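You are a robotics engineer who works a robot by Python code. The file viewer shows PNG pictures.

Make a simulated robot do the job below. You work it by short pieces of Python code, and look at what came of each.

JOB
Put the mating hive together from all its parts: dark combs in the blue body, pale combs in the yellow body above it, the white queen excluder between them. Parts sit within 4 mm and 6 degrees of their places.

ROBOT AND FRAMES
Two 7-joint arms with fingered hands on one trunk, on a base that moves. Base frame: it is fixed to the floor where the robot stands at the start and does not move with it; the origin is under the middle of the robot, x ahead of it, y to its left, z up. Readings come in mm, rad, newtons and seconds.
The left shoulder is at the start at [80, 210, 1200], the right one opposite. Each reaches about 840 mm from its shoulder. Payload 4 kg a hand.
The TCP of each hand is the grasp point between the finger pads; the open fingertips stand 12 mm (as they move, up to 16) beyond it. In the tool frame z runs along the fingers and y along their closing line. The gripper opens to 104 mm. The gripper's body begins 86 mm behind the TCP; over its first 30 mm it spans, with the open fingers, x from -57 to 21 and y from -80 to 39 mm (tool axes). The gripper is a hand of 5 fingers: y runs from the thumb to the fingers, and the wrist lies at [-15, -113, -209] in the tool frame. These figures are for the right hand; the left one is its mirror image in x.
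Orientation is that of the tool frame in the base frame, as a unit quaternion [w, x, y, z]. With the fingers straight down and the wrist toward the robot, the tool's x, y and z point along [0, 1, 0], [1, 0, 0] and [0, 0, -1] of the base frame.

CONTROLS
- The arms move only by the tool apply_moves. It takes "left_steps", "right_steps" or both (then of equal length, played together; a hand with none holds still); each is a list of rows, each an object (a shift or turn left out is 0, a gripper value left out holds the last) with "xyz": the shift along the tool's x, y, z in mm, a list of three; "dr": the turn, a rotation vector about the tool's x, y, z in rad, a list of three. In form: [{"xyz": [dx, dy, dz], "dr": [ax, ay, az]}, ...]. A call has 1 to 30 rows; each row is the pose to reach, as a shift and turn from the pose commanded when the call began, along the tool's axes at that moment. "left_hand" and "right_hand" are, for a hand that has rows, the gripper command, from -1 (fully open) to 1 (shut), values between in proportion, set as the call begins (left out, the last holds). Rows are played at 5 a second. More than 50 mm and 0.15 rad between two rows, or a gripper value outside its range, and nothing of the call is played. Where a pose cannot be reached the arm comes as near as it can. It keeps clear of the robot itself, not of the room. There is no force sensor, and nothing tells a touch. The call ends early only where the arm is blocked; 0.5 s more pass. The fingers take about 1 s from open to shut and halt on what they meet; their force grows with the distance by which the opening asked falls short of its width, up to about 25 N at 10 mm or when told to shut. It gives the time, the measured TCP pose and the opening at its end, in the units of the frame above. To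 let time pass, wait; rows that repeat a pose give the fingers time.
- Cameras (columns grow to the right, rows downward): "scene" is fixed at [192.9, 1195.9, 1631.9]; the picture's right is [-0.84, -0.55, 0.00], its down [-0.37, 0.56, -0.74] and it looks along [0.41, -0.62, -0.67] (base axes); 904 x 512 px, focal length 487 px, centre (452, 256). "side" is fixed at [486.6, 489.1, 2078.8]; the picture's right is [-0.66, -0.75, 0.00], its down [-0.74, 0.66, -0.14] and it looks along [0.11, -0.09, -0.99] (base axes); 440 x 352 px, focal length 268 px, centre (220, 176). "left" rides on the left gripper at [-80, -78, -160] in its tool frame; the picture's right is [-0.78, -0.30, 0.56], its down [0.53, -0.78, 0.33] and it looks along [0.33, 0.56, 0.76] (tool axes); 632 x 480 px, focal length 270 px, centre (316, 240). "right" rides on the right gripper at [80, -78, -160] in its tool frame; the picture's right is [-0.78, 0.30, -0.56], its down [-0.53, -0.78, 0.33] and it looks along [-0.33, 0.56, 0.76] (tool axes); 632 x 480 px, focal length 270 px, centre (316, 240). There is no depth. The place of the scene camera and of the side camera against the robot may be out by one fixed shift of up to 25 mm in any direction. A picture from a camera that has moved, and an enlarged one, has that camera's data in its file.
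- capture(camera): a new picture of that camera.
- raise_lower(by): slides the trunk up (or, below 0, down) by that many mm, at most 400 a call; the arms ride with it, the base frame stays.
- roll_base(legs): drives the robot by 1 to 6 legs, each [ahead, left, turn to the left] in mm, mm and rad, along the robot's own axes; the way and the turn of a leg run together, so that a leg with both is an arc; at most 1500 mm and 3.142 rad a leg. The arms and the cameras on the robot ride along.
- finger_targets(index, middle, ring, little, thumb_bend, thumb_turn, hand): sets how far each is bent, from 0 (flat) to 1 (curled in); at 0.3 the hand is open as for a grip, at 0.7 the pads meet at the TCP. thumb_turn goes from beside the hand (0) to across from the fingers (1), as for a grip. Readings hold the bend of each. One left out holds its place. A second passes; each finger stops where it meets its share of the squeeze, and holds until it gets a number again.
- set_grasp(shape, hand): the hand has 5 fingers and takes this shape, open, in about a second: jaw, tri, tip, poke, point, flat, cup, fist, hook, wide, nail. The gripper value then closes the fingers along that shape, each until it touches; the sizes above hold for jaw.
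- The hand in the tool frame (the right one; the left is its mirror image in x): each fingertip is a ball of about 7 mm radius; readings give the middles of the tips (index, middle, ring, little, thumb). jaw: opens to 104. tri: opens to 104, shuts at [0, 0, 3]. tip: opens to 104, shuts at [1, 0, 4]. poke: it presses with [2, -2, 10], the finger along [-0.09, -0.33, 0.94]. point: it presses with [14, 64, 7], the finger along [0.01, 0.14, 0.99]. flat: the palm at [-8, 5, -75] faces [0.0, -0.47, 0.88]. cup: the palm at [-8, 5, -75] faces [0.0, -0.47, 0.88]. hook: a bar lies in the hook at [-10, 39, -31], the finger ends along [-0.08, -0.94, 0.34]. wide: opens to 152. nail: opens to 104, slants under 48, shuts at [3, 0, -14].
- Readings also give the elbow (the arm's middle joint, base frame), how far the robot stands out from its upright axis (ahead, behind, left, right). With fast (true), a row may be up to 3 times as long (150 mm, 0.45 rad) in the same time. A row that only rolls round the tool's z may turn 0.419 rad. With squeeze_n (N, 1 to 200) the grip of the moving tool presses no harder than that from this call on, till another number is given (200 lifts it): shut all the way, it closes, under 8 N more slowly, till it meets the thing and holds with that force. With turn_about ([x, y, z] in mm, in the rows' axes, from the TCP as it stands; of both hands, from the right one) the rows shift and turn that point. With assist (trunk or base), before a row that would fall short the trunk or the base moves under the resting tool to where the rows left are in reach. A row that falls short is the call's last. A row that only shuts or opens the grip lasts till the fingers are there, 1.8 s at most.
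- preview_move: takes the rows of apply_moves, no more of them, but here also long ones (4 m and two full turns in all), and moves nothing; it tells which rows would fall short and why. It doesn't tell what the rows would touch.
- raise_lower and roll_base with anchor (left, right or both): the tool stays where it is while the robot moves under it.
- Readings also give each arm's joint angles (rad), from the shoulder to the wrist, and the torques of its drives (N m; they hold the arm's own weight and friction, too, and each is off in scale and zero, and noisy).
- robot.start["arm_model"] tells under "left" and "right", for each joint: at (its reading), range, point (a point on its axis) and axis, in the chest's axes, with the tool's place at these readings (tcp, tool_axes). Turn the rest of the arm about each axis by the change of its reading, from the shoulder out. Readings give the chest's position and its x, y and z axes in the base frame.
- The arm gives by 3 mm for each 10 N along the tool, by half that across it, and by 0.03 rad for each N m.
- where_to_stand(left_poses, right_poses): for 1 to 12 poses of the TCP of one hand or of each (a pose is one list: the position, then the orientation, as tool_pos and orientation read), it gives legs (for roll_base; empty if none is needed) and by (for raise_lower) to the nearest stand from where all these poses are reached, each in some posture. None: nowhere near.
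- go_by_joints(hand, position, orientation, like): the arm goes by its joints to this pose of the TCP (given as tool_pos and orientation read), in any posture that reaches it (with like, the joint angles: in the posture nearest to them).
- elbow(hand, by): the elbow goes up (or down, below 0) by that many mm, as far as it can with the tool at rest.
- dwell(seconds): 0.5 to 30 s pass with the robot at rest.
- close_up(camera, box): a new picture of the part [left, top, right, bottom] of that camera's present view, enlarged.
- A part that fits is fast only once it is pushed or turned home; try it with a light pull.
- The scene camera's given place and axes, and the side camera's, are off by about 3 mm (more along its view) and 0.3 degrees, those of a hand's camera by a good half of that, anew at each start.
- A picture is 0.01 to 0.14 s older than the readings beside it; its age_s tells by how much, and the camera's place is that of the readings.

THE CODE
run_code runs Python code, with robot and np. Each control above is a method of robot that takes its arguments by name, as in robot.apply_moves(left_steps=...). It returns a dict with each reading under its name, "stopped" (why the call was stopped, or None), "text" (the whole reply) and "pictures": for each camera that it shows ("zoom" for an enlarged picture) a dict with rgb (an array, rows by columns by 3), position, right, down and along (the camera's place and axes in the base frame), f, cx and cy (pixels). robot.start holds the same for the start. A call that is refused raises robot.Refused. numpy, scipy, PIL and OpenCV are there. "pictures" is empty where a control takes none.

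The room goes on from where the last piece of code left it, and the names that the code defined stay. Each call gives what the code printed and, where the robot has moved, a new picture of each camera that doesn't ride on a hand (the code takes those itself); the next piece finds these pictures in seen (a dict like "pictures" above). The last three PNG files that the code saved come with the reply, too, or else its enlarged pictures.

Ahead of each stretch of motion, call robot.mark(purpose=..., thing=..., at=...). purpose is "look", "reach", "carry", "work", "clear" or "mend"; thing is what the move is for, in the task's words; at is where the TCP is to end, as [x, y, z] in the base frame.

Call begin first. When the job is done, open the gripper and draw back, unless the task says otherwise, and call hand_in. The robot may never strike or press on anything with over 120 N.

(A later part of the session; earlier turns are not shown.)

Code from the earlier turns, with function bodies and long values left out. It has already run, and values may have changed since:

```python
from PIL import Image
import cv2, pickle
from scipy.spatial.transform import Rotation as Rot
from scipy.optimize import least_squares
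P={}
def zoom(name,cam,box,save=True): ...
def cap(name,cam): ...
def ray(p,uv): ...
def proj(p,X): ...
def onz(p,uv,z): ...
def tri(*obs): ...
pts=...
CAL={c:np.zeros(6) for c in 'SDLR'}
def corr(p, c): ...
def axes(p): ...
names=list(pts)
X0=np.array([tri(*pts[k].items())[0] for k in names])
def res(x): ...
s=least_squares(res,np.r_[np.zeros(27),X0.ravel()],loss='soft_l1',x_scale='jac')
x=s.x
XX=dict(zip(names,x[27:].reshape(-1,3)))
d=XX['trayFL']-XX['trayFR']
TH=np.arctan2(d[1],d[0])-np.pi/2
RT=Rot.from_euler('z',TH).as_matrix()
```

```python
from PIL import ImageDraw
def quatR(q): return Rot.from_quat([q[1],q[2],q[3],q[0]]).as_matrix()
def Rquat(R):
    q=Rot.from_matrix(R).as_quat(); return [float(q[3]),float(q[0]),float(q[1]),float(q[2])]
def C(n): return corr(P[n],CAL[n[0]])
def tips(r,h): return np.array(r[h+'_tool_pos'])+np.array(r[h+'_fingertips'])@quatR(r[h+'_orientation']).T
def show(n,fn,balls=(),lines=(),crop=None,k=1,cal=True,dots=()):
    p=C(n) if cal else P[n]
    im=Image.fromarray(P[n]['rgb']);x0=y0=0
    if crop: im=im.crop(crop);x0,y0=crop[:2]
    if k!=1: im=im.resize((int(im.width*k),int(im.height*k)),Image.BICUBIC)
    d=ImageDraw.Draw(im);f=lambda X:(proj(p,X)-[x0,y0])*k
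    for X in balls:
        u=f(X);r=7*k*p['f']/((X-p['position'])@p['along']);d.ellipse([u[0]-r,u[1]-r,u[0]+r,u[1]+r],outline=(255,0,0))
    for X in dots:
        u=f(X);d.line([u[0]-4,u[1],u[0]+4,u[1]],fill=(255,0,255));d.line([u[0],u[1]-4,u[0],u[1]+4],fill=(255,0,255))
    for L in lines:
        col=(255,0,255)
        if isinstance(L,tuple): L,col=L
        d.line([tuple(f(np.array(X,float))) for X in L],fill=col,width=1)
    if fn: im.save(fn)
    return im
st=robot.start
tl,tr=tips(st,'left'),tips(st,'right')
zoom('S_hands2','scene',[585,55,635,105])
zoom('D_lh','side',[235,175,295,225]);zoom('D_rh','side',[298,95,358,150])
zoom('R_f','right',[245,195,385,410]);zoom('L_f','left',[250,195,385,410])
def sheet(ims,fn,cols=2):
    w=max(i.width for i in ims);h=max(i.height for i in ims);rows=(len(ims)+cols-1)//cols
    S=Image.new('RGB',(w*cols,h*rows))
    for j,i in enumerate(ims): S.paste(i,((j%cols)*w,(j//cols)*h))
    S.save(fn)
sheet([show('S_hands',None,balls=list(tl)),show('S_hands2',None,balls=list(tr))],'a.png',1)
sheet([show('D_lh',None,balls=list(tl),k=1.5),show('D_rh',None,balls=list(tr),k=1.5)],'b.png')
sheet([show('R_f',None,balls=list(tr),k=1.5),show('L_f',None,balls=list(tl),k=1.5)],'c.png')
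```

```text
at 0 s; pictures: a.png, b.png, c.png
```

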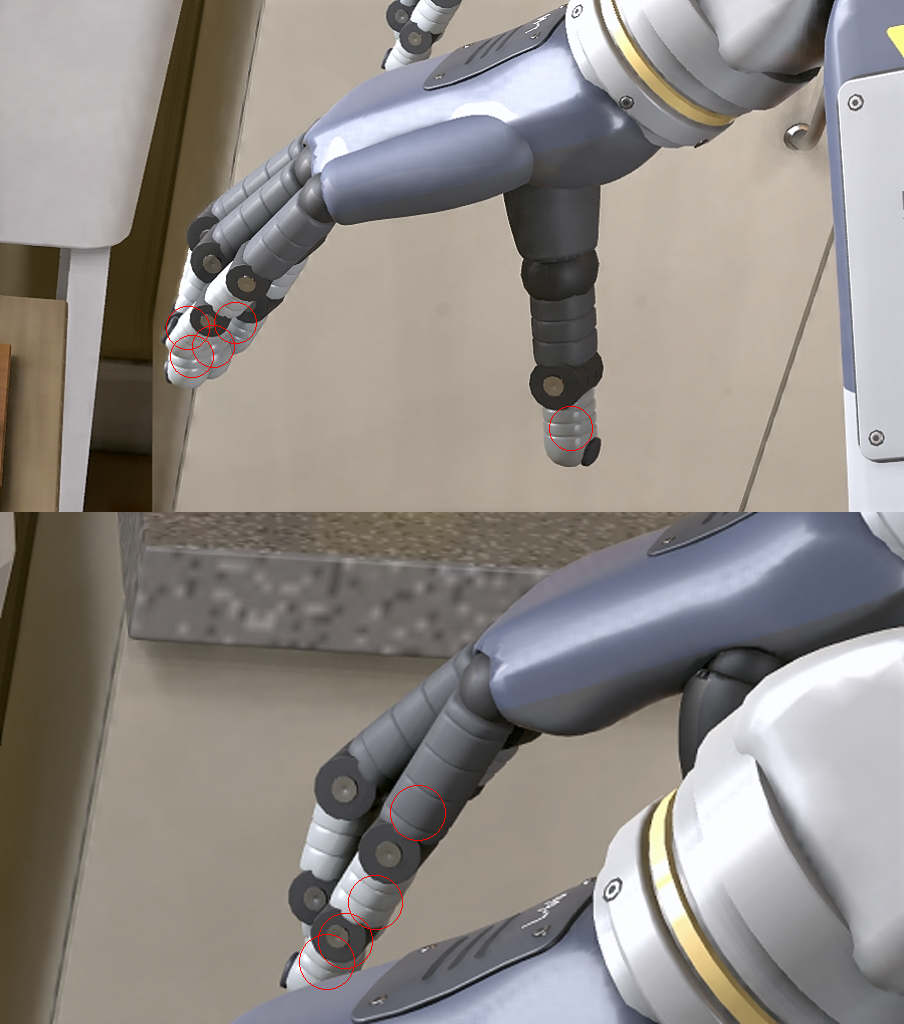

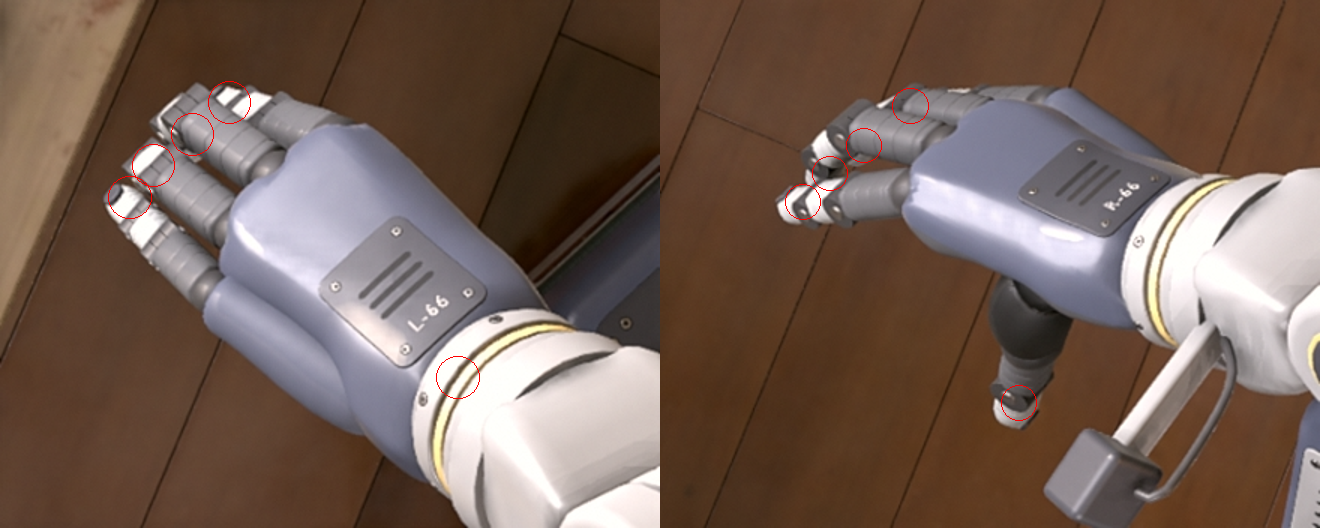

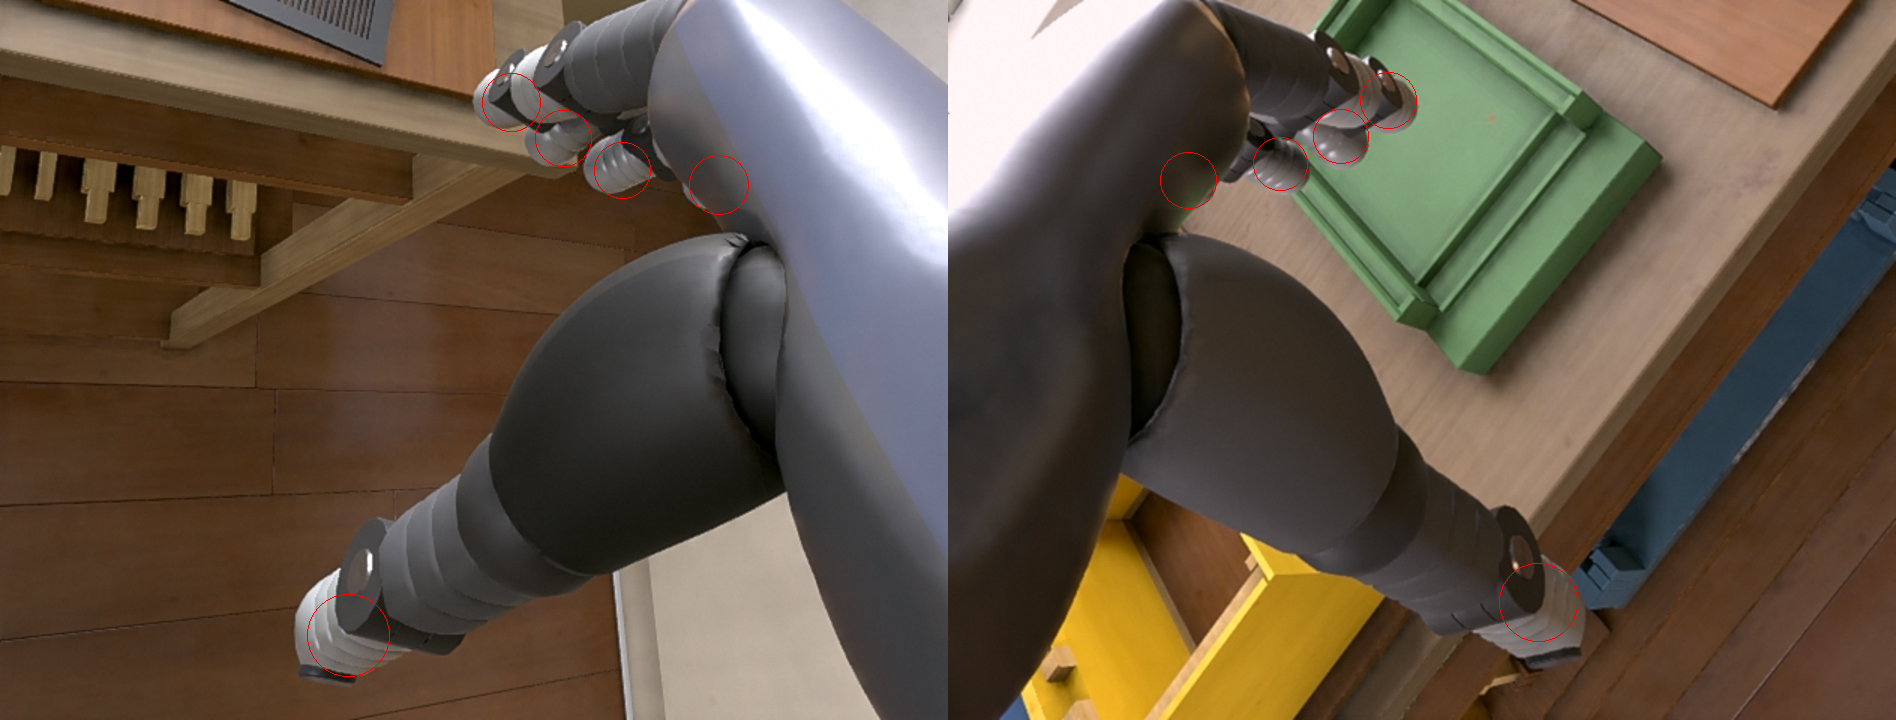

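```python
known=[('S_hands',tl[4],(568,443),3.0),('S_hands',tl[2],(187,366),4.0),('S_hands',tl[1],(210,358),4.0),
('R_f',tr[4],(338/1.5,630/1.5),3),('R_f',tr[0],(502/1.5,100/1.5),3),('R_f',tr[1],(554/1.5,143/1.5),3),('R_f',tr[2],(613/1.5,168/1.5),3),
('L_f',tl[4],((1543-948)/1.5,612/1.5),3),('L_f',tl[0],((1390-948)/1.5,103/1.5),3),('L_f',tl[1],((1339-948)/1.5,143/1.5),3),('L_f',tl[2],((1280-948)/1.5,167/1.5),3),
('D_rh',tr[4],((1014-660)/1.5,408/1.5),2.5),('D_rh',tr[3],((795-660)/1.5,205/1.5),2.5),('D_lh',tl[3],(126/1.5,202/1.5),2.5)]
pts['land_R'].pop('L_b',None)
LEVEL=[['trayFL','trayBL','trayFR'],['mesh_bl','mesh_br','mesh_fr','mesh_fl'],['fl_BR','fl_FR','fl_BL','fl_FL'],['bl_BR','bl_FR','bl_FL','bl_BL','ye_BR','ye_FR','ye_FL','ye_BL'],['c1_L','c1_R','c6_L','c6_R'],['exc_TL','exc_TR','cr_TL','cr_TR'],['ridge_L','ridge_R'],['roof_BL','roof_BR'],['land_R','land_L'],['bar_back','bar_front']]
def BA(verbose=True):
    global XX,CAL
    names=list(pts)
    X0=np.array([tri(*[(C(n),uv) for n,uv in pts[k].items()])[0] for k in names])
    pics=set(n for k in names for n in pts[k])|set(k[0] for k in known)
    def res(x):
        cal={c:x[6*i:6*i+6] for i,c in enumerate('SDLR')};sh=x[24:27];X=x[27:].reshape(-1,3);r=[]
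        Q={n:corr(P[n],cal[n[0]]) for n in pics}
        for k,Xk in zip(names,X):
            for n,uv in pts[k].items(): r+=list((proj(Q[n],Xk)-uv)/1.2)
        for n,Xk,uv,sg in known: r+=list((proj(Q[n],Xk)-uv)/sg)
        for c,n in (('S','scene0'),('D','side0')):
            r+=list((cal[c][:3]-axes(P[n]).T@sh)/np.array([2,2,5]))+list(cal[c][3:]/0.0035)
        for c in 'LR': r+=list(cal[c][:3]/np.array([1.2,1.2,3]))+list(cal[c][3:]/0.002)
        r+=list(sh/14)
        Xd=dict(zip(names,X))
        for grp in LEVEL:
            z=np.array([Xd[g][2] for g in grp]); r+=list((z-z.mean())/0.7)
        return np.array(r)
    s=least_squares(res,np.r_[np.concatenate([CAL[c] for c in 'SDLR']),8,0,4,X0.ravel()],loss='soft_l1',x_scale='jac',f_scale=1.5)
    x=s.x
    for i,c in enumerate('SDLR'): CAL[c]=x[6*i:6*i+6];print(c,CAL[c][:3],np.degrees(CAL[c][3:]))
    XX=dict(zip(names,x[27:].reshape(-1,3)))
    for k in names:
        if verbose: print(k,'T',np.round(RT.T@XX[k],1),{n:np.round(proj(C(n),XX[k])-uv,1).tolist() for n,uv in pts[k].items()})
    for n,Xk,uv,sg in known: print(n,np.round(proj(C(n),Xk)-uv,1),end='; ')
BA()
T=lambda X:np.round(RT.T@np.asarray(X,float),1)
B=lambda *t:RT@np.array(t if len(t)==3 else t[0],float)
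def onT(n,uv,ax,val):
    o,d=ray(C(n),uv);o=RT.T@o;d=RT.T@d
    return np.round(o+d*(val-o[ax])/d[ax],1)
```

```text
S [ -7.12  -10.548   0.613] [-0.107  0.029 -0.147]
D [-5.109 -8.692 -5.841] [ 0.138 -0.006  0.018]
L [-0.78  -0.708 -3.274] [ 0.205 -0.048 -0.06 ]
R [1.844 0.335 6.444] [-0.085  0.062  0.023]
trayFL T [640.4 -18.8 826.6] {'R_a': [0.1, 0.2], 'L_a': [0.3, 0.9], 'S_mesh': [-0.1, -0.6], 'D_tray': [-2.3, 1.0]}
mesh_bl T [ 804.5 -207.   830.1] {'R_a': [-0.1, 0.5], 'L_a': [-1.7, 1.1], 'S_mesh': [0.7, -1.0], 'D_mesh': [-0.7, -0.5]}
mesh_br T [ 773.5 -377.   830.2] {'R_a': [1.2, -2.2], 'L_a': [-0.4, -0.2], 'S_mesh': [0.7, 0.4], 'D_mesh': [0.2, 0.2]}
mesh_fr T [ 644.6 -353.3  831. ] {'R_a': [-0.7, 2.6], 'L_a': [0.3, -0.0], 'S_mesh': [-0.7, 0.4], 'D_mesh': [-0.4, -0.8]}
mesh_fl T [ 674.8 -184.2  830.6] {'R_a': [0.4, -0.2], 'L_a': [0.6, 1.6], 'S_mesh': [-0.6, -0.3], 'D_mesh': [0.6, 0.3]}
hole T [1099.  -335.9  904.7] {'R_b': [0.3, -0.2], 'L_a': [0.9, 0.7], 'S_exc': [0.2, 0.0], 'D_exc': [-0.5, -0.0]}
plug T [746.  -72.1 843.7] {'R_a': [0.7, -0.6], 'L_a': [0.2, 0.5], 'S_mesh': [0.0, 0.1], 'D_mesh': [0.3, 0.5]}
fl_BR T [929.1  25.3 878.1] {'S_floor': [0.6, 0.4], 'D_floor': [-0.9, -0.0], 'L_b': [-0.2, -0.8]}
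fl_FR T [712.9  36.2 877.7] {'S_floor': [0.9, 0.2], 'D_floor': [0.1, -0.3], 'L_b': [-1.7, -0.8]}
fl_BL T [938.6 192.2 878. ] {'S_floor': [0.5, -0.1], 'D_floor': [-1.3, -0.1]}
fl_FL T [722.2 204.  878.6] {'S_floor': [-0.0, 0.4], 'D_floor': [-0.7, 0.7], 'L_b': [1.2, -0.6]}
land_R T [678.2  37.7 848.2] {'S_floor': [-0.2, -0.1], 'D_floor': [0.4, 0.3]}
land_L T [686.4 207.2 848.2] {'S_floor': [-3.0, -0.9], 'D_floor': [1.8, 1.0], 'L_b': [1.2, 1.9]}
bl_BR T [860.6 525.3 948.4] {'S_blue': [-0.2, 0.3], 'D_blue': [0.4, -0.2]}
bl_FR T [644.5 525.2 948.7] {'S_blue': [-0.1, 0.9], 'D_blue': [0.4, -1.2]}
bl_FL T [644.  690.3 948.7] {'S_blue': [0.1, 0.8], 'D_blue': [0.2, -1.6]}
bl_BL T [860.4 692.5 948.1] {'S_blue': [0.4, -0.1], 'D_blue': [-0.9, 0.0]}
ye_BR T [861.3 318.5 947.9] {'S_yel': [-0.3, -0.6], 'D_yel': [0.3, 1.1]}
ye_FR T [644.9 317.5 947.8] {'S_yel': [0.1, -0.7], 'D_yel': [-0.4, 0.9]}
ye_FL T [644.7 485.  948.3] {'S_yel': [0.1, 0.2], 'D_yel': [-0.2, -0.4]}
ye_BL T [861.2 486.2 947.9] {'S_yel': [0.1, -0.4], 'D_yel': [-0.3, 0.6]}
roof_BL T [1078.4  569.8  865.9] {'S_roof': [-0.4, -0.3], 'D_roof': [0.7, 0.6]}
roof_BR T [1084.8  324.2  866.1] {'S_roof': [0.3, 0.4], 'D_roof': [-0.5, -0.5]}
ridge_L T [976.5 560.8 921.7] {'S_roof': [-0.1, 0.3], 'D_roof': [0.3, -0.4]}
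ridge_R T [982.  327.8 921.3] {'S_roof': [-0.5, -0.5], 'D_roof': [0.8, 0.8]}
exc_TL T [1102.8  -22.   982.2] {'S_exc': [0.1, 0.1], 'D_exc': [0.7, -1.3], 'L_a': [-1.9, 0.7]}
exc_TR T [1102.6 -223.9  982.1] {'S_exc': [-0.2, 0.2], 'D_exc': [0.5, 0.9], 'L_a': [-0.7, -2.2]}
cr_TL T [1101.9 -232.9  982.2] {'S_exc': [0.3, 1.2], 'D_exc': [0.0, 0.1], 'L_a': [-1.4, -5.1]}
cr_TR T [1103.5 -436.9  982.8] {'S_exc': [-0.4, -0.8], 'D_exc': [0.1, -0.5], 'R_b': [-1.0, 0.7]}
bar_back T [ 781.6 -124.6  847.7] {'S_mesh': [0.3, -0.3], 'D_mesh': [-0.2, -0.9], 'R_a': [-0.4, -0.1], 'L_a': [-0.3, 0.4]}
bar_front T [ 648.7 -124.   848.1] {'S_mesh': [0.2, 0.7], 'D_mesh': [0.3, -0.6], 'R_a': [0.4, -0.6], 'L_a': [0.2, 0.4]}
c1_L T [835.8 -51.3 913.9] {'S_mesh': [-0.0, -0.9], 'D_mesh': [-0.3, 0.5], 'R_a': [-0.8, -0.1], 'L_a': [0.8, -0.9]}
c1_R T [ 836.1 -204.5  914.9] {'S_mesh': [-0.3, 0.4], 'D_mesh': [0.6, -0.1], 'R_a': [0.4, 0.4], 'L_a': [-0.7, 0.3]}
c6_L T [ 835.8 -250.8  914.9] {'S_mesh': [-0.1, 0.7], 'D_mesh': [-0.5, 0.7], 'R_a': [1.0, -0.1], 'L_a': [0.6, -0.3]}
c6_R T [ 836.  -405.8  914.5] {'S_tray': [0.2, -0.2], 'D_comb': [0.1, -0.3], 'R_a': [0.4, -0.5], 'L_a': [0.2, 0.8]}
trayBL T [1141.9  -16.6  826.9] {'S_exc': [0.3, 1.0], 'D_comb': [-0.3, -1.3]}
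trayFR T [ 640.4 -438.4  826.4] {'S_mesh': [-0.4, -0.2], 'D_mesh': [-0.1, 1.9], 'L_a': [0.2, -1.0]}
S_hands [-0.4 -2. ]; S_hands [2.2 1.9]; S_hands [ 0.8 -0.1]; R_f [-0.2  0.9]; R_f [0.3 1.6]; R_f [ 0.2 -3.1]; R_f [-0.2  1.3]; L_f [-3.3 -4.7]; L_f [-0.8  1.9]; L_f [ 1.8 -1.1]; L_f [0.9 1.2]; D_rh [-1.3  0.5]; D_rh [ 72.9 -61.5]; D_lh [-0.6  0.6];
at 0 s; pictures: none, as the robot has not moved
```

```python
known[12]=('D_rh',tr[0],((795-660)/1.5,205/1.5),2.5)
BA(False)
zoom('S_cn','scene',[376,145,476,212])
zoom('S_fs','scene',[460,215,520,290])
zoom('S_b3','scene',[385,352,525,402])
```

```text
S [ -6.833 -10.792   3.11 ] [-0.094  0.051 -0.131]
D [-4.55  -8.542 -3.122] [ 0.133 -0.013  0.047]
L [-0.78  -0.7   -3.051] [ 0.192 -0.05  -0.048]
R [1.852 0.255 6.142] [-0.081  0.012  0.006]
S_hands [-0.  -2.3]; S_hands [1.7 1.6]; S_hands [ 0.3 -0.4]; R_f [0.4 0.6]; R_f [0.8 1.9]; R_f [ 0.6 -2.8]; R_f [0.2 1.6]; L_f [-3.1 -4.5]; L_f [-0.8  1.7]; L_f [ 1.8 -1.2]; L_f [0.9 1. ]; D_rh [-0.2 -1. ]; D_rh [2.2 0.7]; D_lh [-0.9  0.4];
at 0 s; pictures: 039_zoom.png, 040_zoom.png, 041_zoom.png
```

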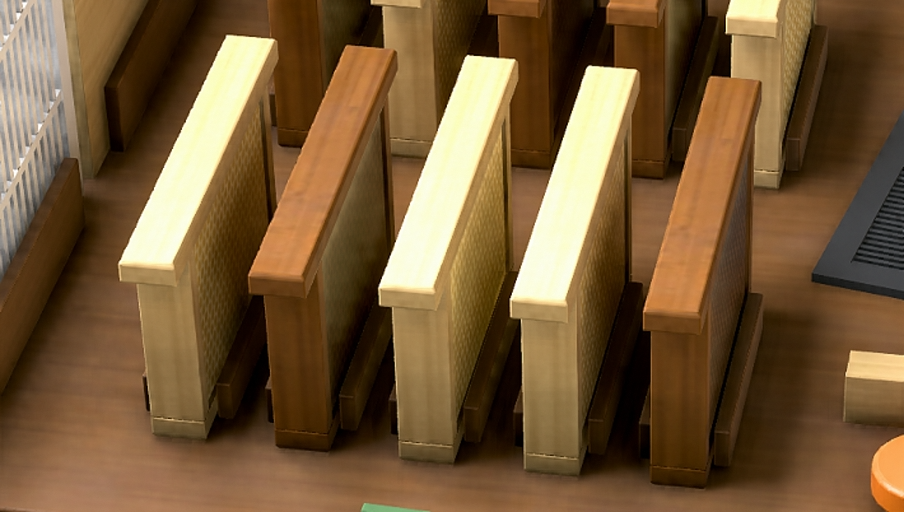

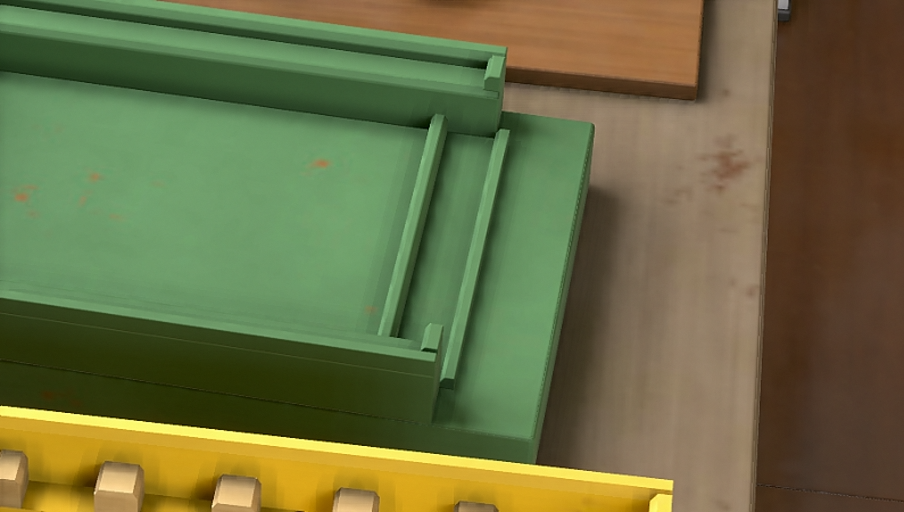

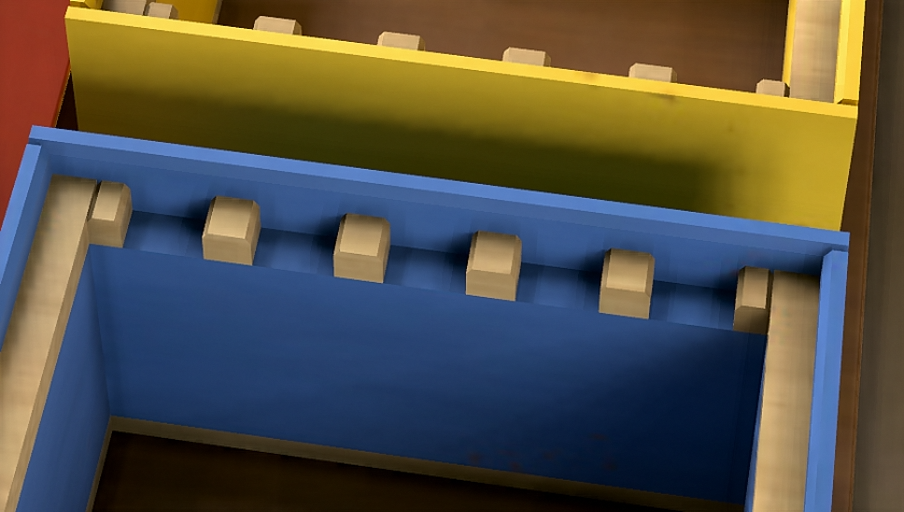

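```python
TT={k:T(v) for k,v in XX.items()}
for k in ['trayFL','fl_BR','fl_FR','fl_BL','fl_FL','bl_BR','bl_FR','bl_FL','bl_BL','ye_BR','ye_FR','ye_FL','ye_BL','c1_L','c1_R','c6_L','c6_R','mesh_bl','mesh_br','mesh_fr','mesh_fl','plug','bar_back','bar_front','land_R','land_L']: print(k,TT[k])
vR=TT['bl_BR'][1];zt=TT['bl_BR'][2]
print('rim top outer',onT('S_b3',(33,125),2,zt),onT('S_b3',(850,233),2,zt))
print('rim flat inner',onT('S_b1',(400,226),2,zt),onT('S_b1',(400,201),2,zt))
vi=vR+5.0
print('chamfer bottom',onT('S_b1',(400,252),1,vi))
print('wall top back edge on rim',onT('S_b1',(515,312),1,vi),onT('S_b1',(606,322),1,vi),'tooth',onT('S_b1',(191,266),1,vi),onT('S_b1',(268,276),1,vi),'ledge',onT('S_b1',(60,301),1,vi),onT('S_b1',(330,338),1,vi))
zl=onT('S_b1',(60,301),1,vi)[2]
print('tooth bottoms');
for uv in [(89,244),(122,248),(204,259),(251,265),(333,276),(382,282),(466,294),(515,300),(599,311),(650,318),(733,328),(767,333)]: print(onT('S_b3',uv,2,zl))
vw=onT('S_b3',(382,282),2,zl)[1]
print('wall bottom',onT('S_b3',(112,416),1,vw),onT('S_b3',(113,431),1,vw),onT('S_b3',(600,483),1,vw),onT('S_b3',(600,498),1,vw))
vL=TT['bl_FL'][1]
print('outer bottom',onT('S_blue',(229,428),1,vL+1),onT('S_blue',(657,496),1,vL+1))
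zc=TT['c1_L'][2]+0.5
print('combs')
for a,b in [((121,264),(174,269)),((250,277),(305,282)),((380,288),(435,293)),((511,301),(568,306)),((644,313),(702,318))]: print(onT('S_cn',a,2,zc-0.7),onT('S_cn',b,2,zc-0.7))
vc=TT['c1_L'][1]+0.5
print('bar bottom',onT('S_cn',(379,305),1,vc),onT('S_cn',(435,309),1,vc),onT('S_cn',(643,330),1,vc),onT('S_cn',(701,334),1,vc))
z0=TT['trayFL'][2]
print('comb foot',onT('S_cn',(400,458),2,z0),onT('S_cn',(453,463),2,z0),onT('S_cn',(651,483),2,z0),onT('S_cn',(705,488),2,z0))
print('rack rail',onT('S_cn',(731,466),2,z0),onT('S_cn',(715,463),2,z0))
print('table edge',onT('S_fs',(755,500),2,z0-8),onT('S_fs',(778,0),2,z0-8), 'tray thickness',onT('S_fs',(697,86),2,z0),onT('S_fs',(696,99),0,TT['trayFL'][0]))
```

```text
trayFL [640.  -18.4 827.4]
fl_BR [928.   25.5 878.8]
fl_FR [712.4  36.4 878.4]
fl_BL [937.6 191.9 878.7]
fl_FL [721.7 203.9 879.3]
bl_BR [860.  524.2 948.7]
bl_FR [644.4 524.2 949. ]
bl_FL [644.  688.9 949. ]
bl_BL [859.8 691.  948.4]
ye_BR [860.5 317.9 948.2]
ye_FR [644.7 317.  948.1]
ye_FL [644.5 484.2 948.6]
ye_BL [860.5 485.2 948.3]
c1_L [834.9 -50.8 914.6]
c1_R [ 835.1 -203.6  915.6]
c6_L [ 834.8 -249.8  915.6]
c6_R [ 835.  -404.4  915.3]
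mesh_bl [ 803.6 -206.1  831. ]
mesh_br [ 772.7 -375.6  831.1]
mesh_fr [ 644.1 -352.   831.9]
mesh_fl [ 674.3 -183.4  831.4]
plug [745.3 -71.6 844.5]
bar_back [ 780.8 -123.9  848.5]
bar_front [ 648.3 -123.4  848.9]
land_R [677.8  38.  849. ]
land_L [686. 207. 849.]
rim top outer [859.8 523.7 948.7] [644.3 523.4 948.7]
rim flat inner [678.3 527.3 948.7] [678.7 523.5 948.7]
chamfer bottom [678.  529.2 945.7]
wall top back edge on rim [662.3 529.2 935.7] [650.5 529.2 936.3] tooth [704.9 529.2 936.3] [694.7 529.2 936.3] ledge [721.9 529.2 924.1] [685.9 529.2 924.1]
tooth bottoms
[842.1 541.4 924.1]
[833.2 541.3 924.1]
[811.  541.2 924.1]
[798.4 541.1 924.1]
[776.5 541.  924.1]
[763.5 540.8 924.1]
[741.2 540.9 924.1]
[728.2 540.7 924.1]
[706.2 540.5 924.1]
[692.9 540.5 924.1]
[671.3 540.1 924.1]
[662.5 540.2 924.1]
wall bottom [841.9 540.8 838.1] [842.1 540.8 830. ] [702.7 540.8 839.7] [702.3 540.8 831.7]
outer bottom [860.6 689.9 831.1] [643.7 689.9 833.8]
combs
[1028.9  -49.9  914.4] [1010.   -49.8  914.4]
[982.8 -49.2 914.4] [963.4 -49.2 914.4]
[937.1 -49.7 914.4] [917.8 -49.7 914.4]
[891.1 -49.1 914.4] [871.3 -49.2 914.4]
[845.  -49.1 914.4] [825.  -49.3 914.4]
bar bottom [937.9 -50.3 906.9] [918.2 -50.3 907.4] [845.5 -50.3 906.6] [825.4 -50.3 907.1]
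comb foot [938.  -69.6 827.4] [918.4 -69.6 827.4] [845.5 -69.1 827.4] [825.8 -69.2 827.4]
rack rail [818.4 -83.8 827.4] [824.3 -84.7 827.4]
table edge [610.5 194.8 819.4] [610.2 -86.3 819.4] tray thickness [640.3 -16.1 827.4] [640.  -16.8 820.4]
at 0 s; pictures: none, as the robot has not moved
```

```python
def ortho(n,z,u0,u1,v0,v1,s=4,grid=10,lines=(),Fr=None,fn=None):
    # plan view: up = +u, left = +v ; Fr=(cu,cv,ang) a local frame in the table frame
    p=C(n);W=int((v1-v0)*s);H=int((u1-u0)*s)
    jj,ii=np.meshgrid(np.arange(W)+.5,np.arange(H)+.5)
    U=u1-ii/s;V=v1-jj/s
    if Fr is not None:
        c,sn=np.cos(Fr[2]),np.sin(Fr[2]);U,V=Fr[0]+c*U-sn*V,Fr[1]+sn*U+c*V
    X=np.stack([U,V,np.full_like(U,z)],-1)@RT.T
    uv=proj(p,X).astype(np.float32)-0.5
    im=Image.fromarray(cv2.remap(P[n]['rgb'],uv[...,0],uv[...,1],cv2.INTER_CUBIC))
    d=ImageDraw.Draw(im)
    f=lambda u,v:((v1-v)*s,(u1-u)*s)
    for u in np.arange(np.ceil(u0/grid)*grid,u1,grid):
        d.line([(0,f(u,0)[1]),(6,f(u,0)[1])],fill=(255,255,255))
        if u%(2*grid)==0: d.text((8,f(u,0)[1]-5),str(int(u)),fill=(255,255,255))
    for v in np.arange(np.ceil(v0/grid)*grid,v1,grid):
        d.line([(f(0,v)[0],0),(f(0,v)[0],6)],fill=(255,255,255))
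        if v%(2*grid)==0: d.text((f(0,v)[0]-8,8),str(int(v)),fill=(255,255,255))
    for L in lines:
        col=(255,0,255)
        if isinstance(L,tuple): L,col=L
        d.line([f(a[0],a[1]) for a in L],fill=col)
    d.text((W-110,H-14),f'{n} z={z:.1f}',fill=(255,255,0))
    if fn: im.save(fn)
    return im
def rect(cu,cv,a,b,ang=0,z=0):
    c,s=np.cos(ang),np.sin(ang)
    return [[cu+c*i*a/2-s*j*b/2,cv+s*i*a/2+c*j*b/2,z] for i,j in [(1,1),(1,-1),(-1,-1),(-1,1),(1,1)]]
Fc=np.mean([TT[k] for k in ['fl_BR','fl_FR','fl_BL','fl_FL']],0)
d=TT['fl_BR']+TT['fl_BL']-TT['fl_FR']-TT['fl_FL'];a1=np.arctan2(d[1],d[0])
d=TT['fl_BL']+TT['fl_FL']-TT['fl_FR']-TT['fl_BR'];a2=np.arctan2(d[1],d[0])-np.pi/2
print(Fc,np.degrees([a1,a2]))
FL=(Fc[0],Fc[1],(a1*1.6+a2)/2.6)
sheet([ortho(n,878.8,-150,120,-100,100,3.5,Fr=FL,lines=[rect(0,0,216,167)]) for n in ['S_floor','D_floor']],'a.png')
sheet([ortho(n,848.5,-150,120,-100,100,3.5,Fr=FL,lines=[rect(0,0,180,132)]) for n in ['S_floor','D_floor','L_b']],'b.png',3)
sheet([ortho(n,867,-150,120,-100,100,3.5,Fr=FL,lines=[rect(0,0,180,132)]) for n in ['S_floor','D_floor','L_b']],'c.png',3)
```

```text
[824.925 114.425 878.8  ] [-3.038 -3.24 ]
at 0 s; pictures: a.png
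```

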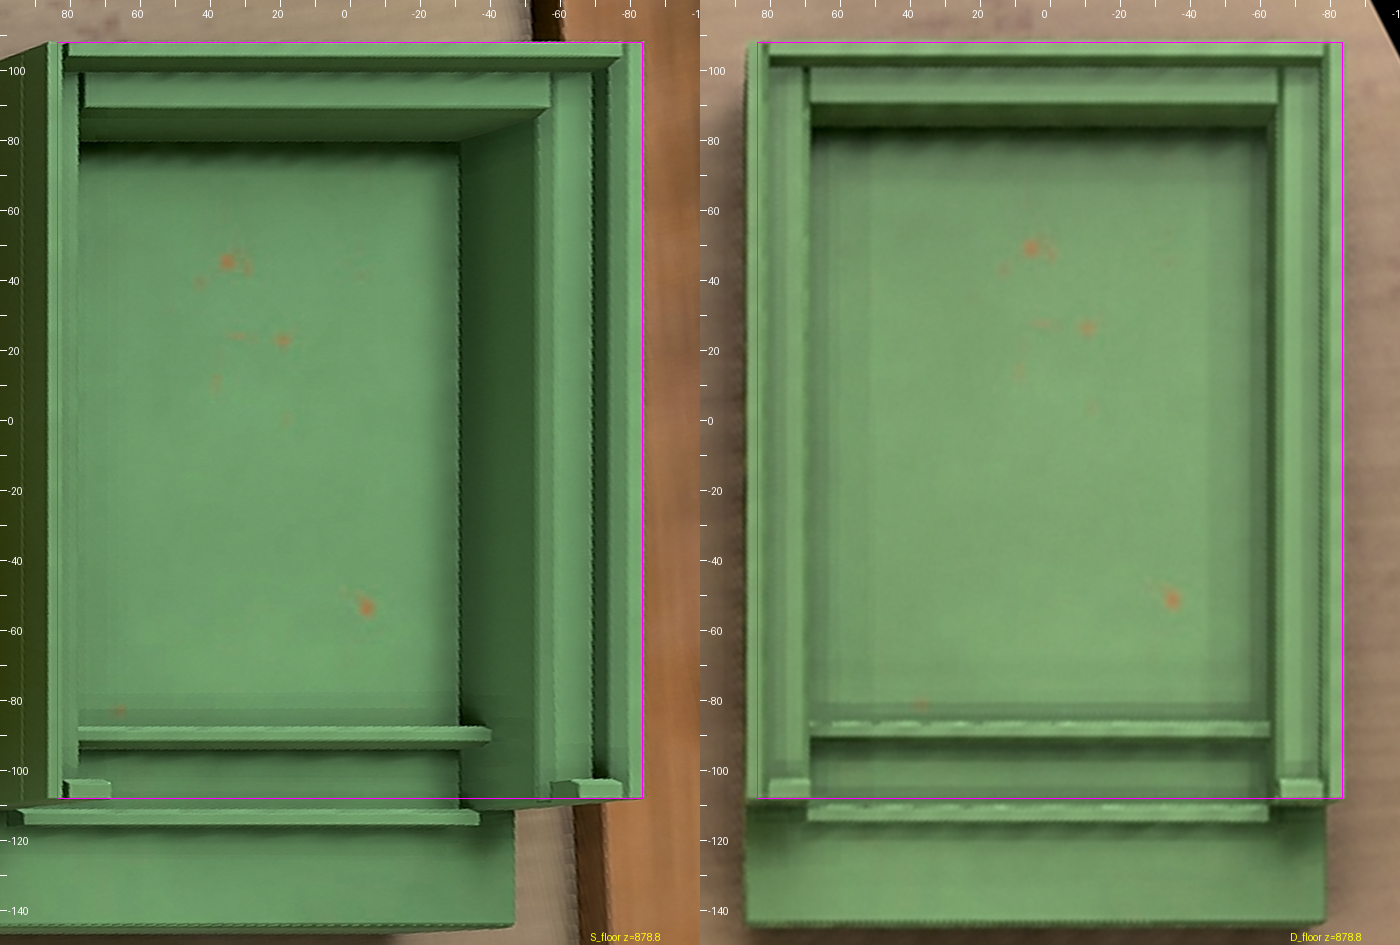

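View /workdir/runs/start0/b.png

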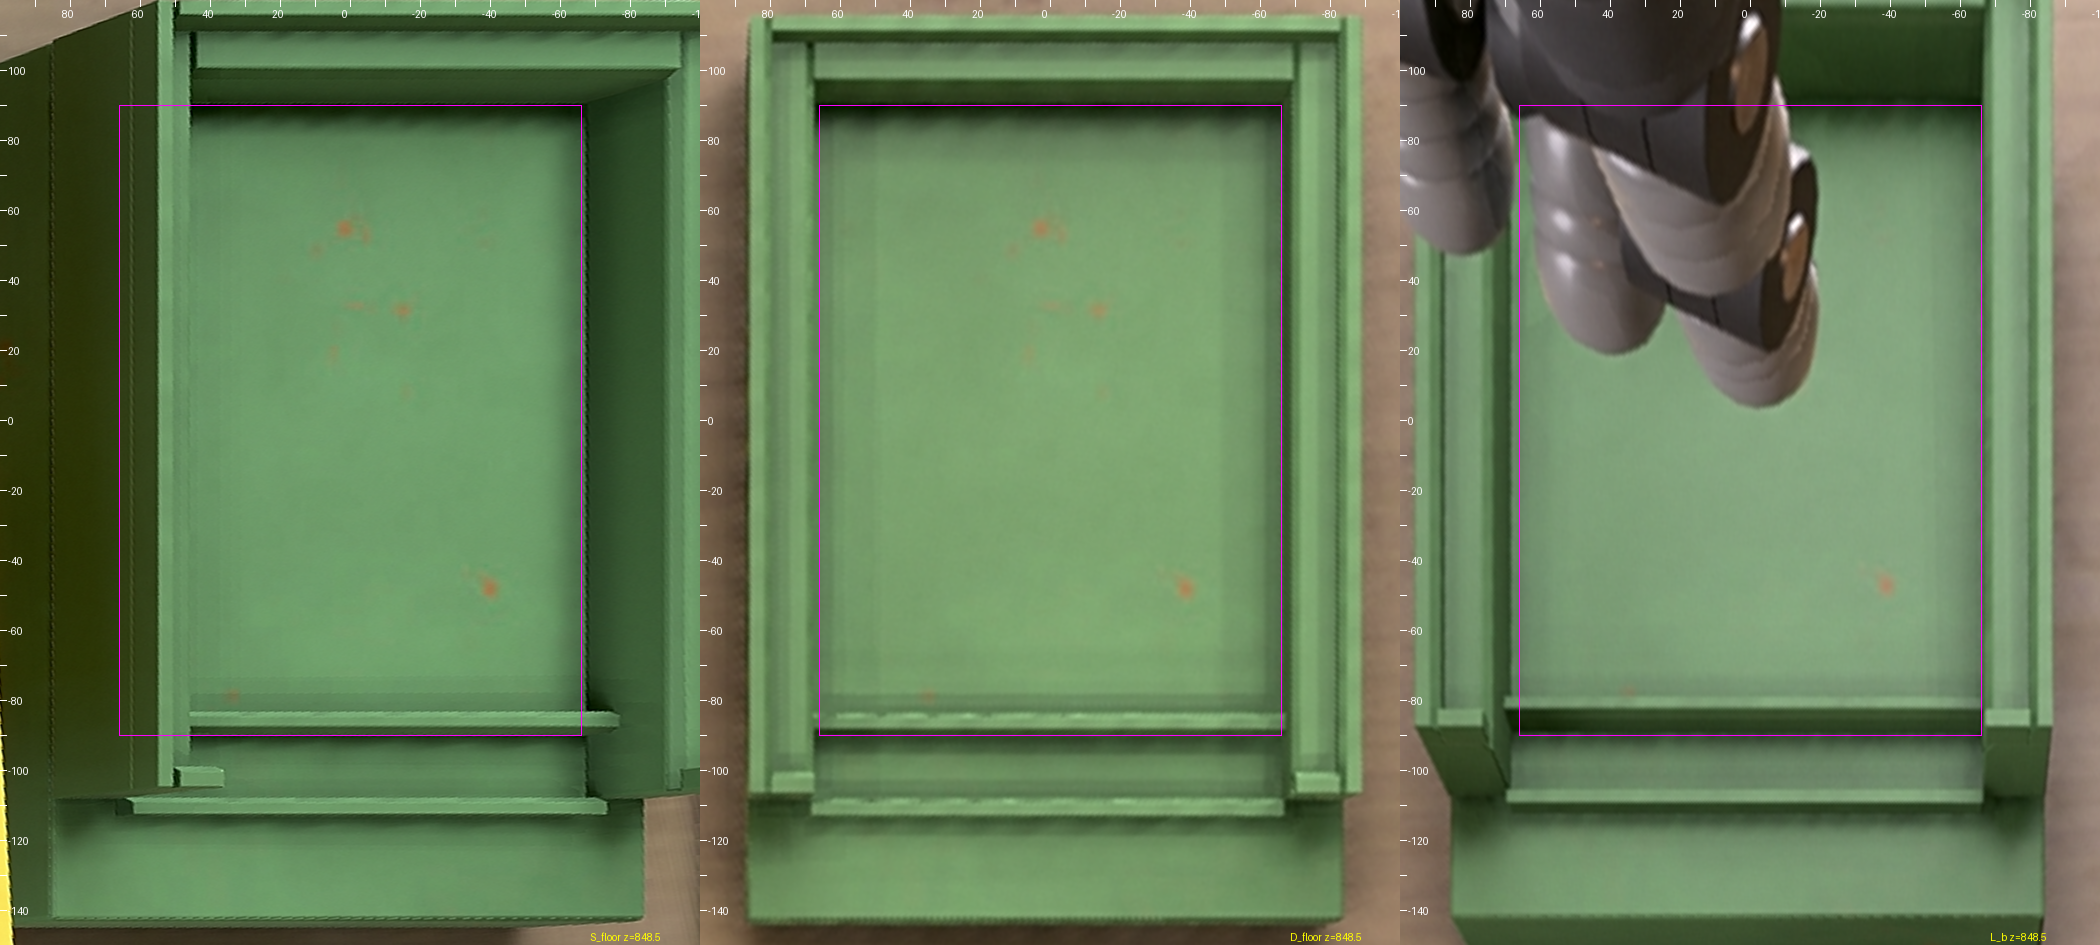

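```python
sheet([ortho(n,948.5,630,880,510,710,3.5,lines=[rect(752.1,607.2,216,167)]) for n in ['S_blue','D_blue']],'a.png')
sheet([ortho(n,948.5,630,880,300,500,3.5,lines=[rect(752.5,401,216,167)]) for n in ['S_yel','D_yel']],'d.png')
```

```text
at 0 s; pictures: a.png, d.png
```

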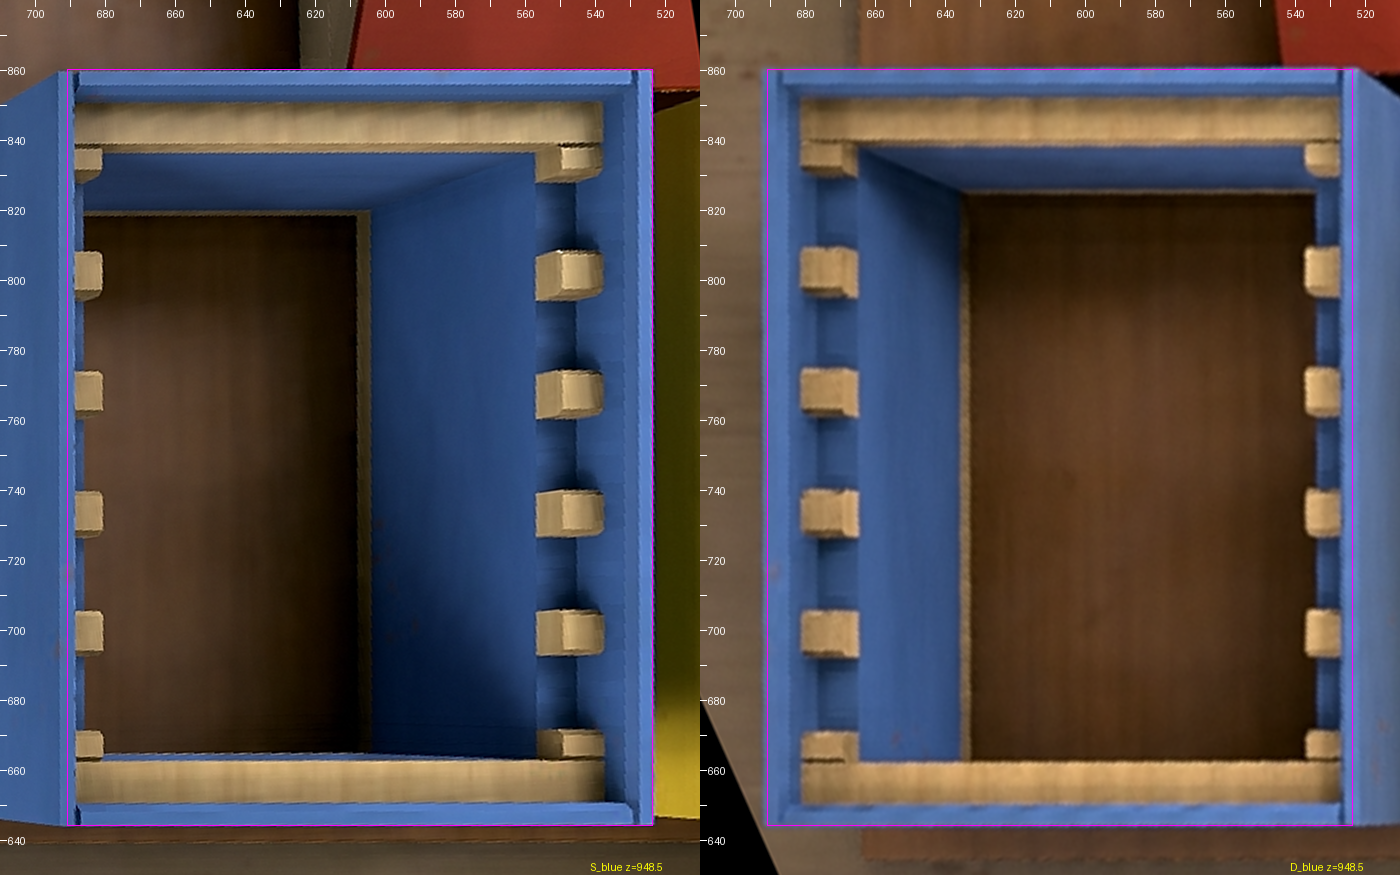

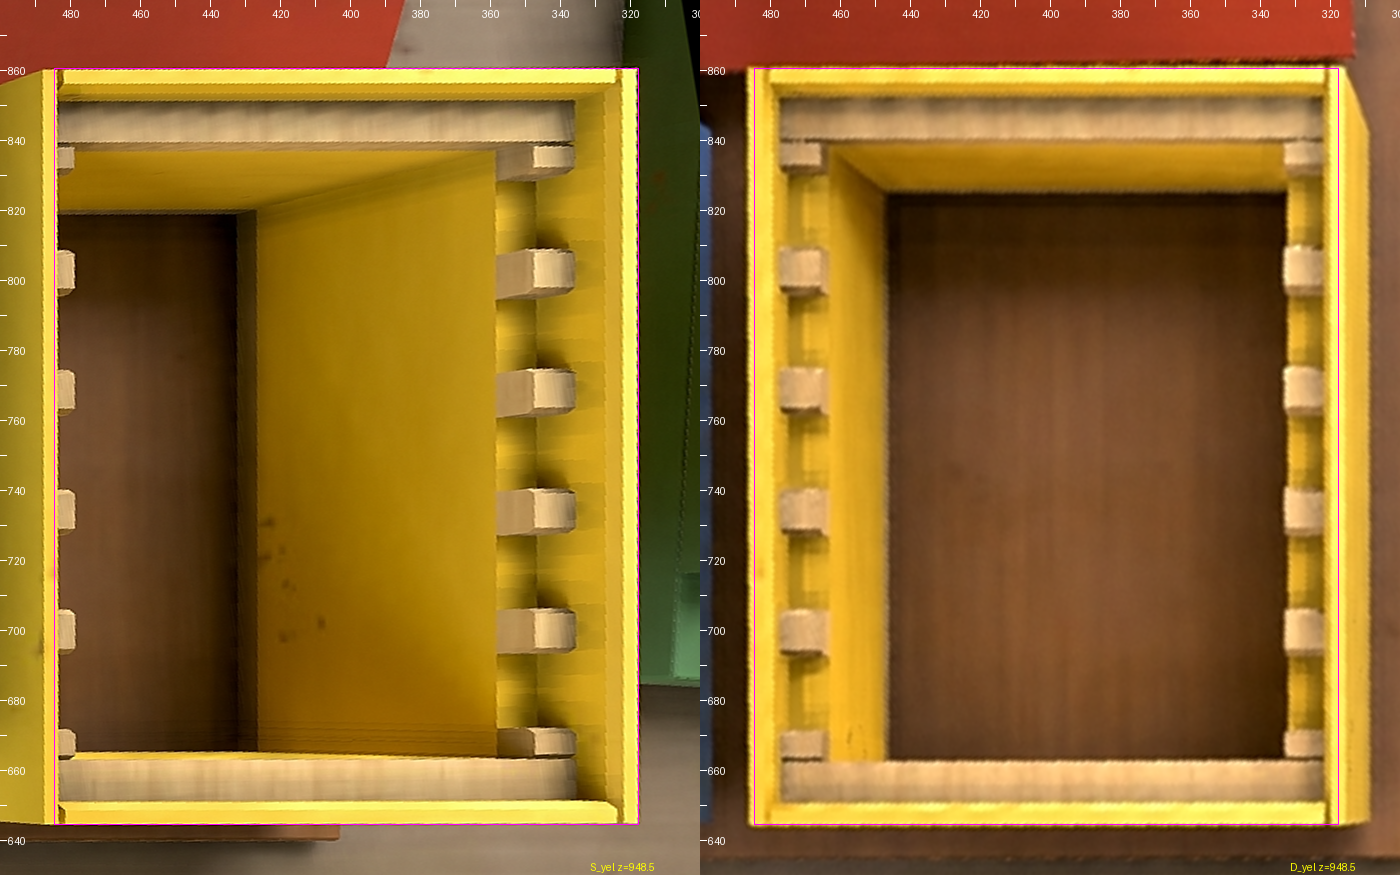

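```python
def setp(k,n,t): 
    old=pts[k].get(n);pts[k][n]=tuple(proj(C(n),B(t)));print(k,n,old,np.round(pts[k][n],1))
setp('bl_BL','S_blue',(860.0,693.3,948.5));setp('bl_FL','S_blue',(644.3,693.0,948.5));setp('bl_BR','S_blue',(860.0,523.6,948.5));setp('bl_FR','S_blue',(644.3,523.4,948.5))
setp('bl_BL','D_blue',(860.6,692.2,948.5));setp('bl_FL','D_blue',(644.3,692.2,948.5));setp('bl_BR','D_blue',(860.6,522.8,948.5));setp('bl_FR','D_blue',(644.3,522.6,948.5))
setp('ye_BL','S_yel',(860.3,487.8,948.5));setp('ye_FL','S_yel',(644.6,487.6,948.5));setp('ye_BR','S_yel',(860.3,317.9,948.5));setp('ye_FR','S_yel',(644.6,317.6,948.5))
setp('ye_BL','D_yel',(861,486.5,948.5));setp('ye_FL','D_yel',(644.3,486.3,948.5));setp('ye_BR','D_yel',(861,316.8,948.5));setp('ye_FR','D_yel',(644.3,316.6,948.5))
def loc(Fr,a,b,z):
    c,s=np.cos(Fr[2]),np.sin(Fr[2]);return np.array([Fr[0]+c*a-s*b,Fr[1]+s*a+c*b,z])
setp('fl_BL','S_floor',loc(FL,108,86.2,878.8));setp('fl_FL','S_floor',loc(FL,-107.8,86.2,878.8));setp('fl_BR','S_floor',loc(FL,108,-83.5,878.8));setp('fl_FR','S_floor',loc(FL,-107.8,-83.5,878.8))
setp('fl_BL','D_floor',loc(FL,108,85.6,878.8));setp('fl_FL','D_floor',loc(FL,-108,85.6,878.8));setp('fl_BR','D_floor',loc(FL,108,-83.9,878.8));setp('fl_FR','D_floor',loc(FL,-108,-83.9,878.8))
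pts['fl_FL'].pop('L_b');pts.pop('land_L');pts.pop('land_R');LEVEL.remove(['land_R','land_L'])
# rust spot on the floor, seen by three cameras
pts['spot']={'S_floor':tuple(proj(C('S_floor'),B(loc(FL,-48.3,-40,848.5)))),'D_floor':tuple(proj(C('D_floor'),B(loc(FL,-48.5,-38.9,848.5)))),'L_b':tuple(proj(C('L_b'),B(loc(FL,-47.2,-39.2,848.5))))}
pts['cr_TL'].pop('L_a')
BA(False)
TT={k:T(v) for k,v in XX.items()}
for k in TT: print(k,TT[k])
zm=TT['mesh_bl'][2]
sheet([ortho(n,zm,630,820,-390,-170,2.6) for n in ['S_mesh','D_mesh','R_a','L_a']],'a.png')
sheet([ortho(n,TT['bar_back'][2],635,795,-150,-40,3.5) for n in ['S_mesh','D_mesh','R_a']],'d.png',3)
```

```text
bl_BL S_blue (201, 322) [199.5 326.5]
bl_FL S_blue (676, 390) [674.6 400.4]
bl_BR S_blue (292, 22) [292.   21.5]
bl_FR S_blue (697, 75) [697.1  75.2]
bl_BL D_blue (51, 235) [ 48.5 236.1]
bl_FL D_blue (289, 348) [287.1 350. ]
bl_BR D_blue (139, 43) [139.5  40.9]
bl_FR D_blue (373, 153) [374.5 149.9]
ye_BL S_yel (150, 331) [148.9 335.6]
ye_FL S_yel (721, 401) [720.4 409. ]
ye_BR S_yel (243, 26) [243.3  24.9]
ye_FR S_yel (743, 81) [743.3  80.8]
ye_BL D_yel (57, 218) [ 55.4 219.8]
ye_FL D_yel (291, 326) [290.  328.2]
ye_BR D_yel (142, 34) [142.3  33.6]
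ye_FR D_yel (373, 137) [373.2 137.7]
fl_BL S_floor (84, 305) [ 83.2 309.1]
fl_FL S_floor (609, 381) [607.7 386.6]
fl_BR S_floor (193, 62) [193.4  61.9]
fl_FR S_floor (668, 125) [668.  124.9]
fl_BL D_floor (41, 188) [ 38.8 190.2]
fl_FL D_floor (270, 305) [268.4 307.9]
fl_BR D_floor (135, 15) [134.2  14.1]
fl_FR D_floor (361, 128) [360.9 127.6]
S [ -6.675 -11.339   2.168] [-0.147  0.044 -0.159]
D [-3.904 -9.478 -3.186] [ 0.083 -0.04   0.015]
L [-0.971 -0.935 -2.626] [ 0.144 -0.025 -0.003]
R [1.823 0.288 6.332] [-0.097 -0.009 -0.022]
S_hands [-0.7 -2.4]; S_hands [1.4 1.3]; S_hands [ 0.  -0.8]; R_f [0.5 0.6]; R_f [1.1 1.6]; R_f [ 1.  -3.1]; R_f [0.6 1.4]; L_f [-2.2 -3.6]; L_f [-0.6  1.8]; L_f [ 1.9 -1.1]; L_f [0.9 1.2]; D_rh [-0.2 -0.6]; D_rh [2.3 0.9]; D_lh [-1.5  0.8]; trayFL [639.9 -18.2 826.8]
mesh_bl [ 803.7 -206.   830.3]
mesh_br [ 772.8 -375.6  830.4]
mesh_fr [ 644.2 -352.   831.2]
mesh_fl [ 674.3 -183.4  830.7]
hole [1097.6 -334.5  904.7]
plug [745.3 -71.4 843.9]
fl_BR [928.3  25.3 877.8]
fl_FR [712.4  36.2 877.5]
fl_BL [937.7 194.2 877.6]
fl_FL [721.8 205.8 877.7]
bl_BR [860.3 523.3 947.1]
bl_FR [643.9 522.9 947.1]
bl_FL [643.8 692.9 947. ]
bl_BL [860.3 693.3 947. ]
ye_BR [860.7 317.  947. ]
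ye_FR [644.2 316.6 947. ]
ye_FL [644.2 486.8 946.9]
ye_BL [860.6 487.2 946.9]
roof_BL [1077.3  569.1  866. ]
roof_BR [1083.6  324.   866.2]
ridge_L [975.6 560.1 921.6]
ridge_R [981.  327.4 921.3]
exc_TL [1101.4  -21.5  982.1]
exc_TR [1101.2 -222.9  982. ]
cr_TL [1100.7 -232.3  982.4]
cr_TR [1101.9 -435.3  982.7]
bar_back [ 780.8 -123.8  847.9]
bar_front [ 648.2 -123.3  848.3]
c1_L [835.  -50.7 914. ]
c1_R [ 835.2 -203.5  914.9]
c6_L [ 834.9 -249.7  914.9]
c6_R [ 835.1 -404.3  914.5]
trayBL [1140.4  -16.   827.1]
trayFR [ 639.9 -436.6  826.7]
spot [774.4  78.3 849. ]
at 0 s; pictures: a.png, d.png
```

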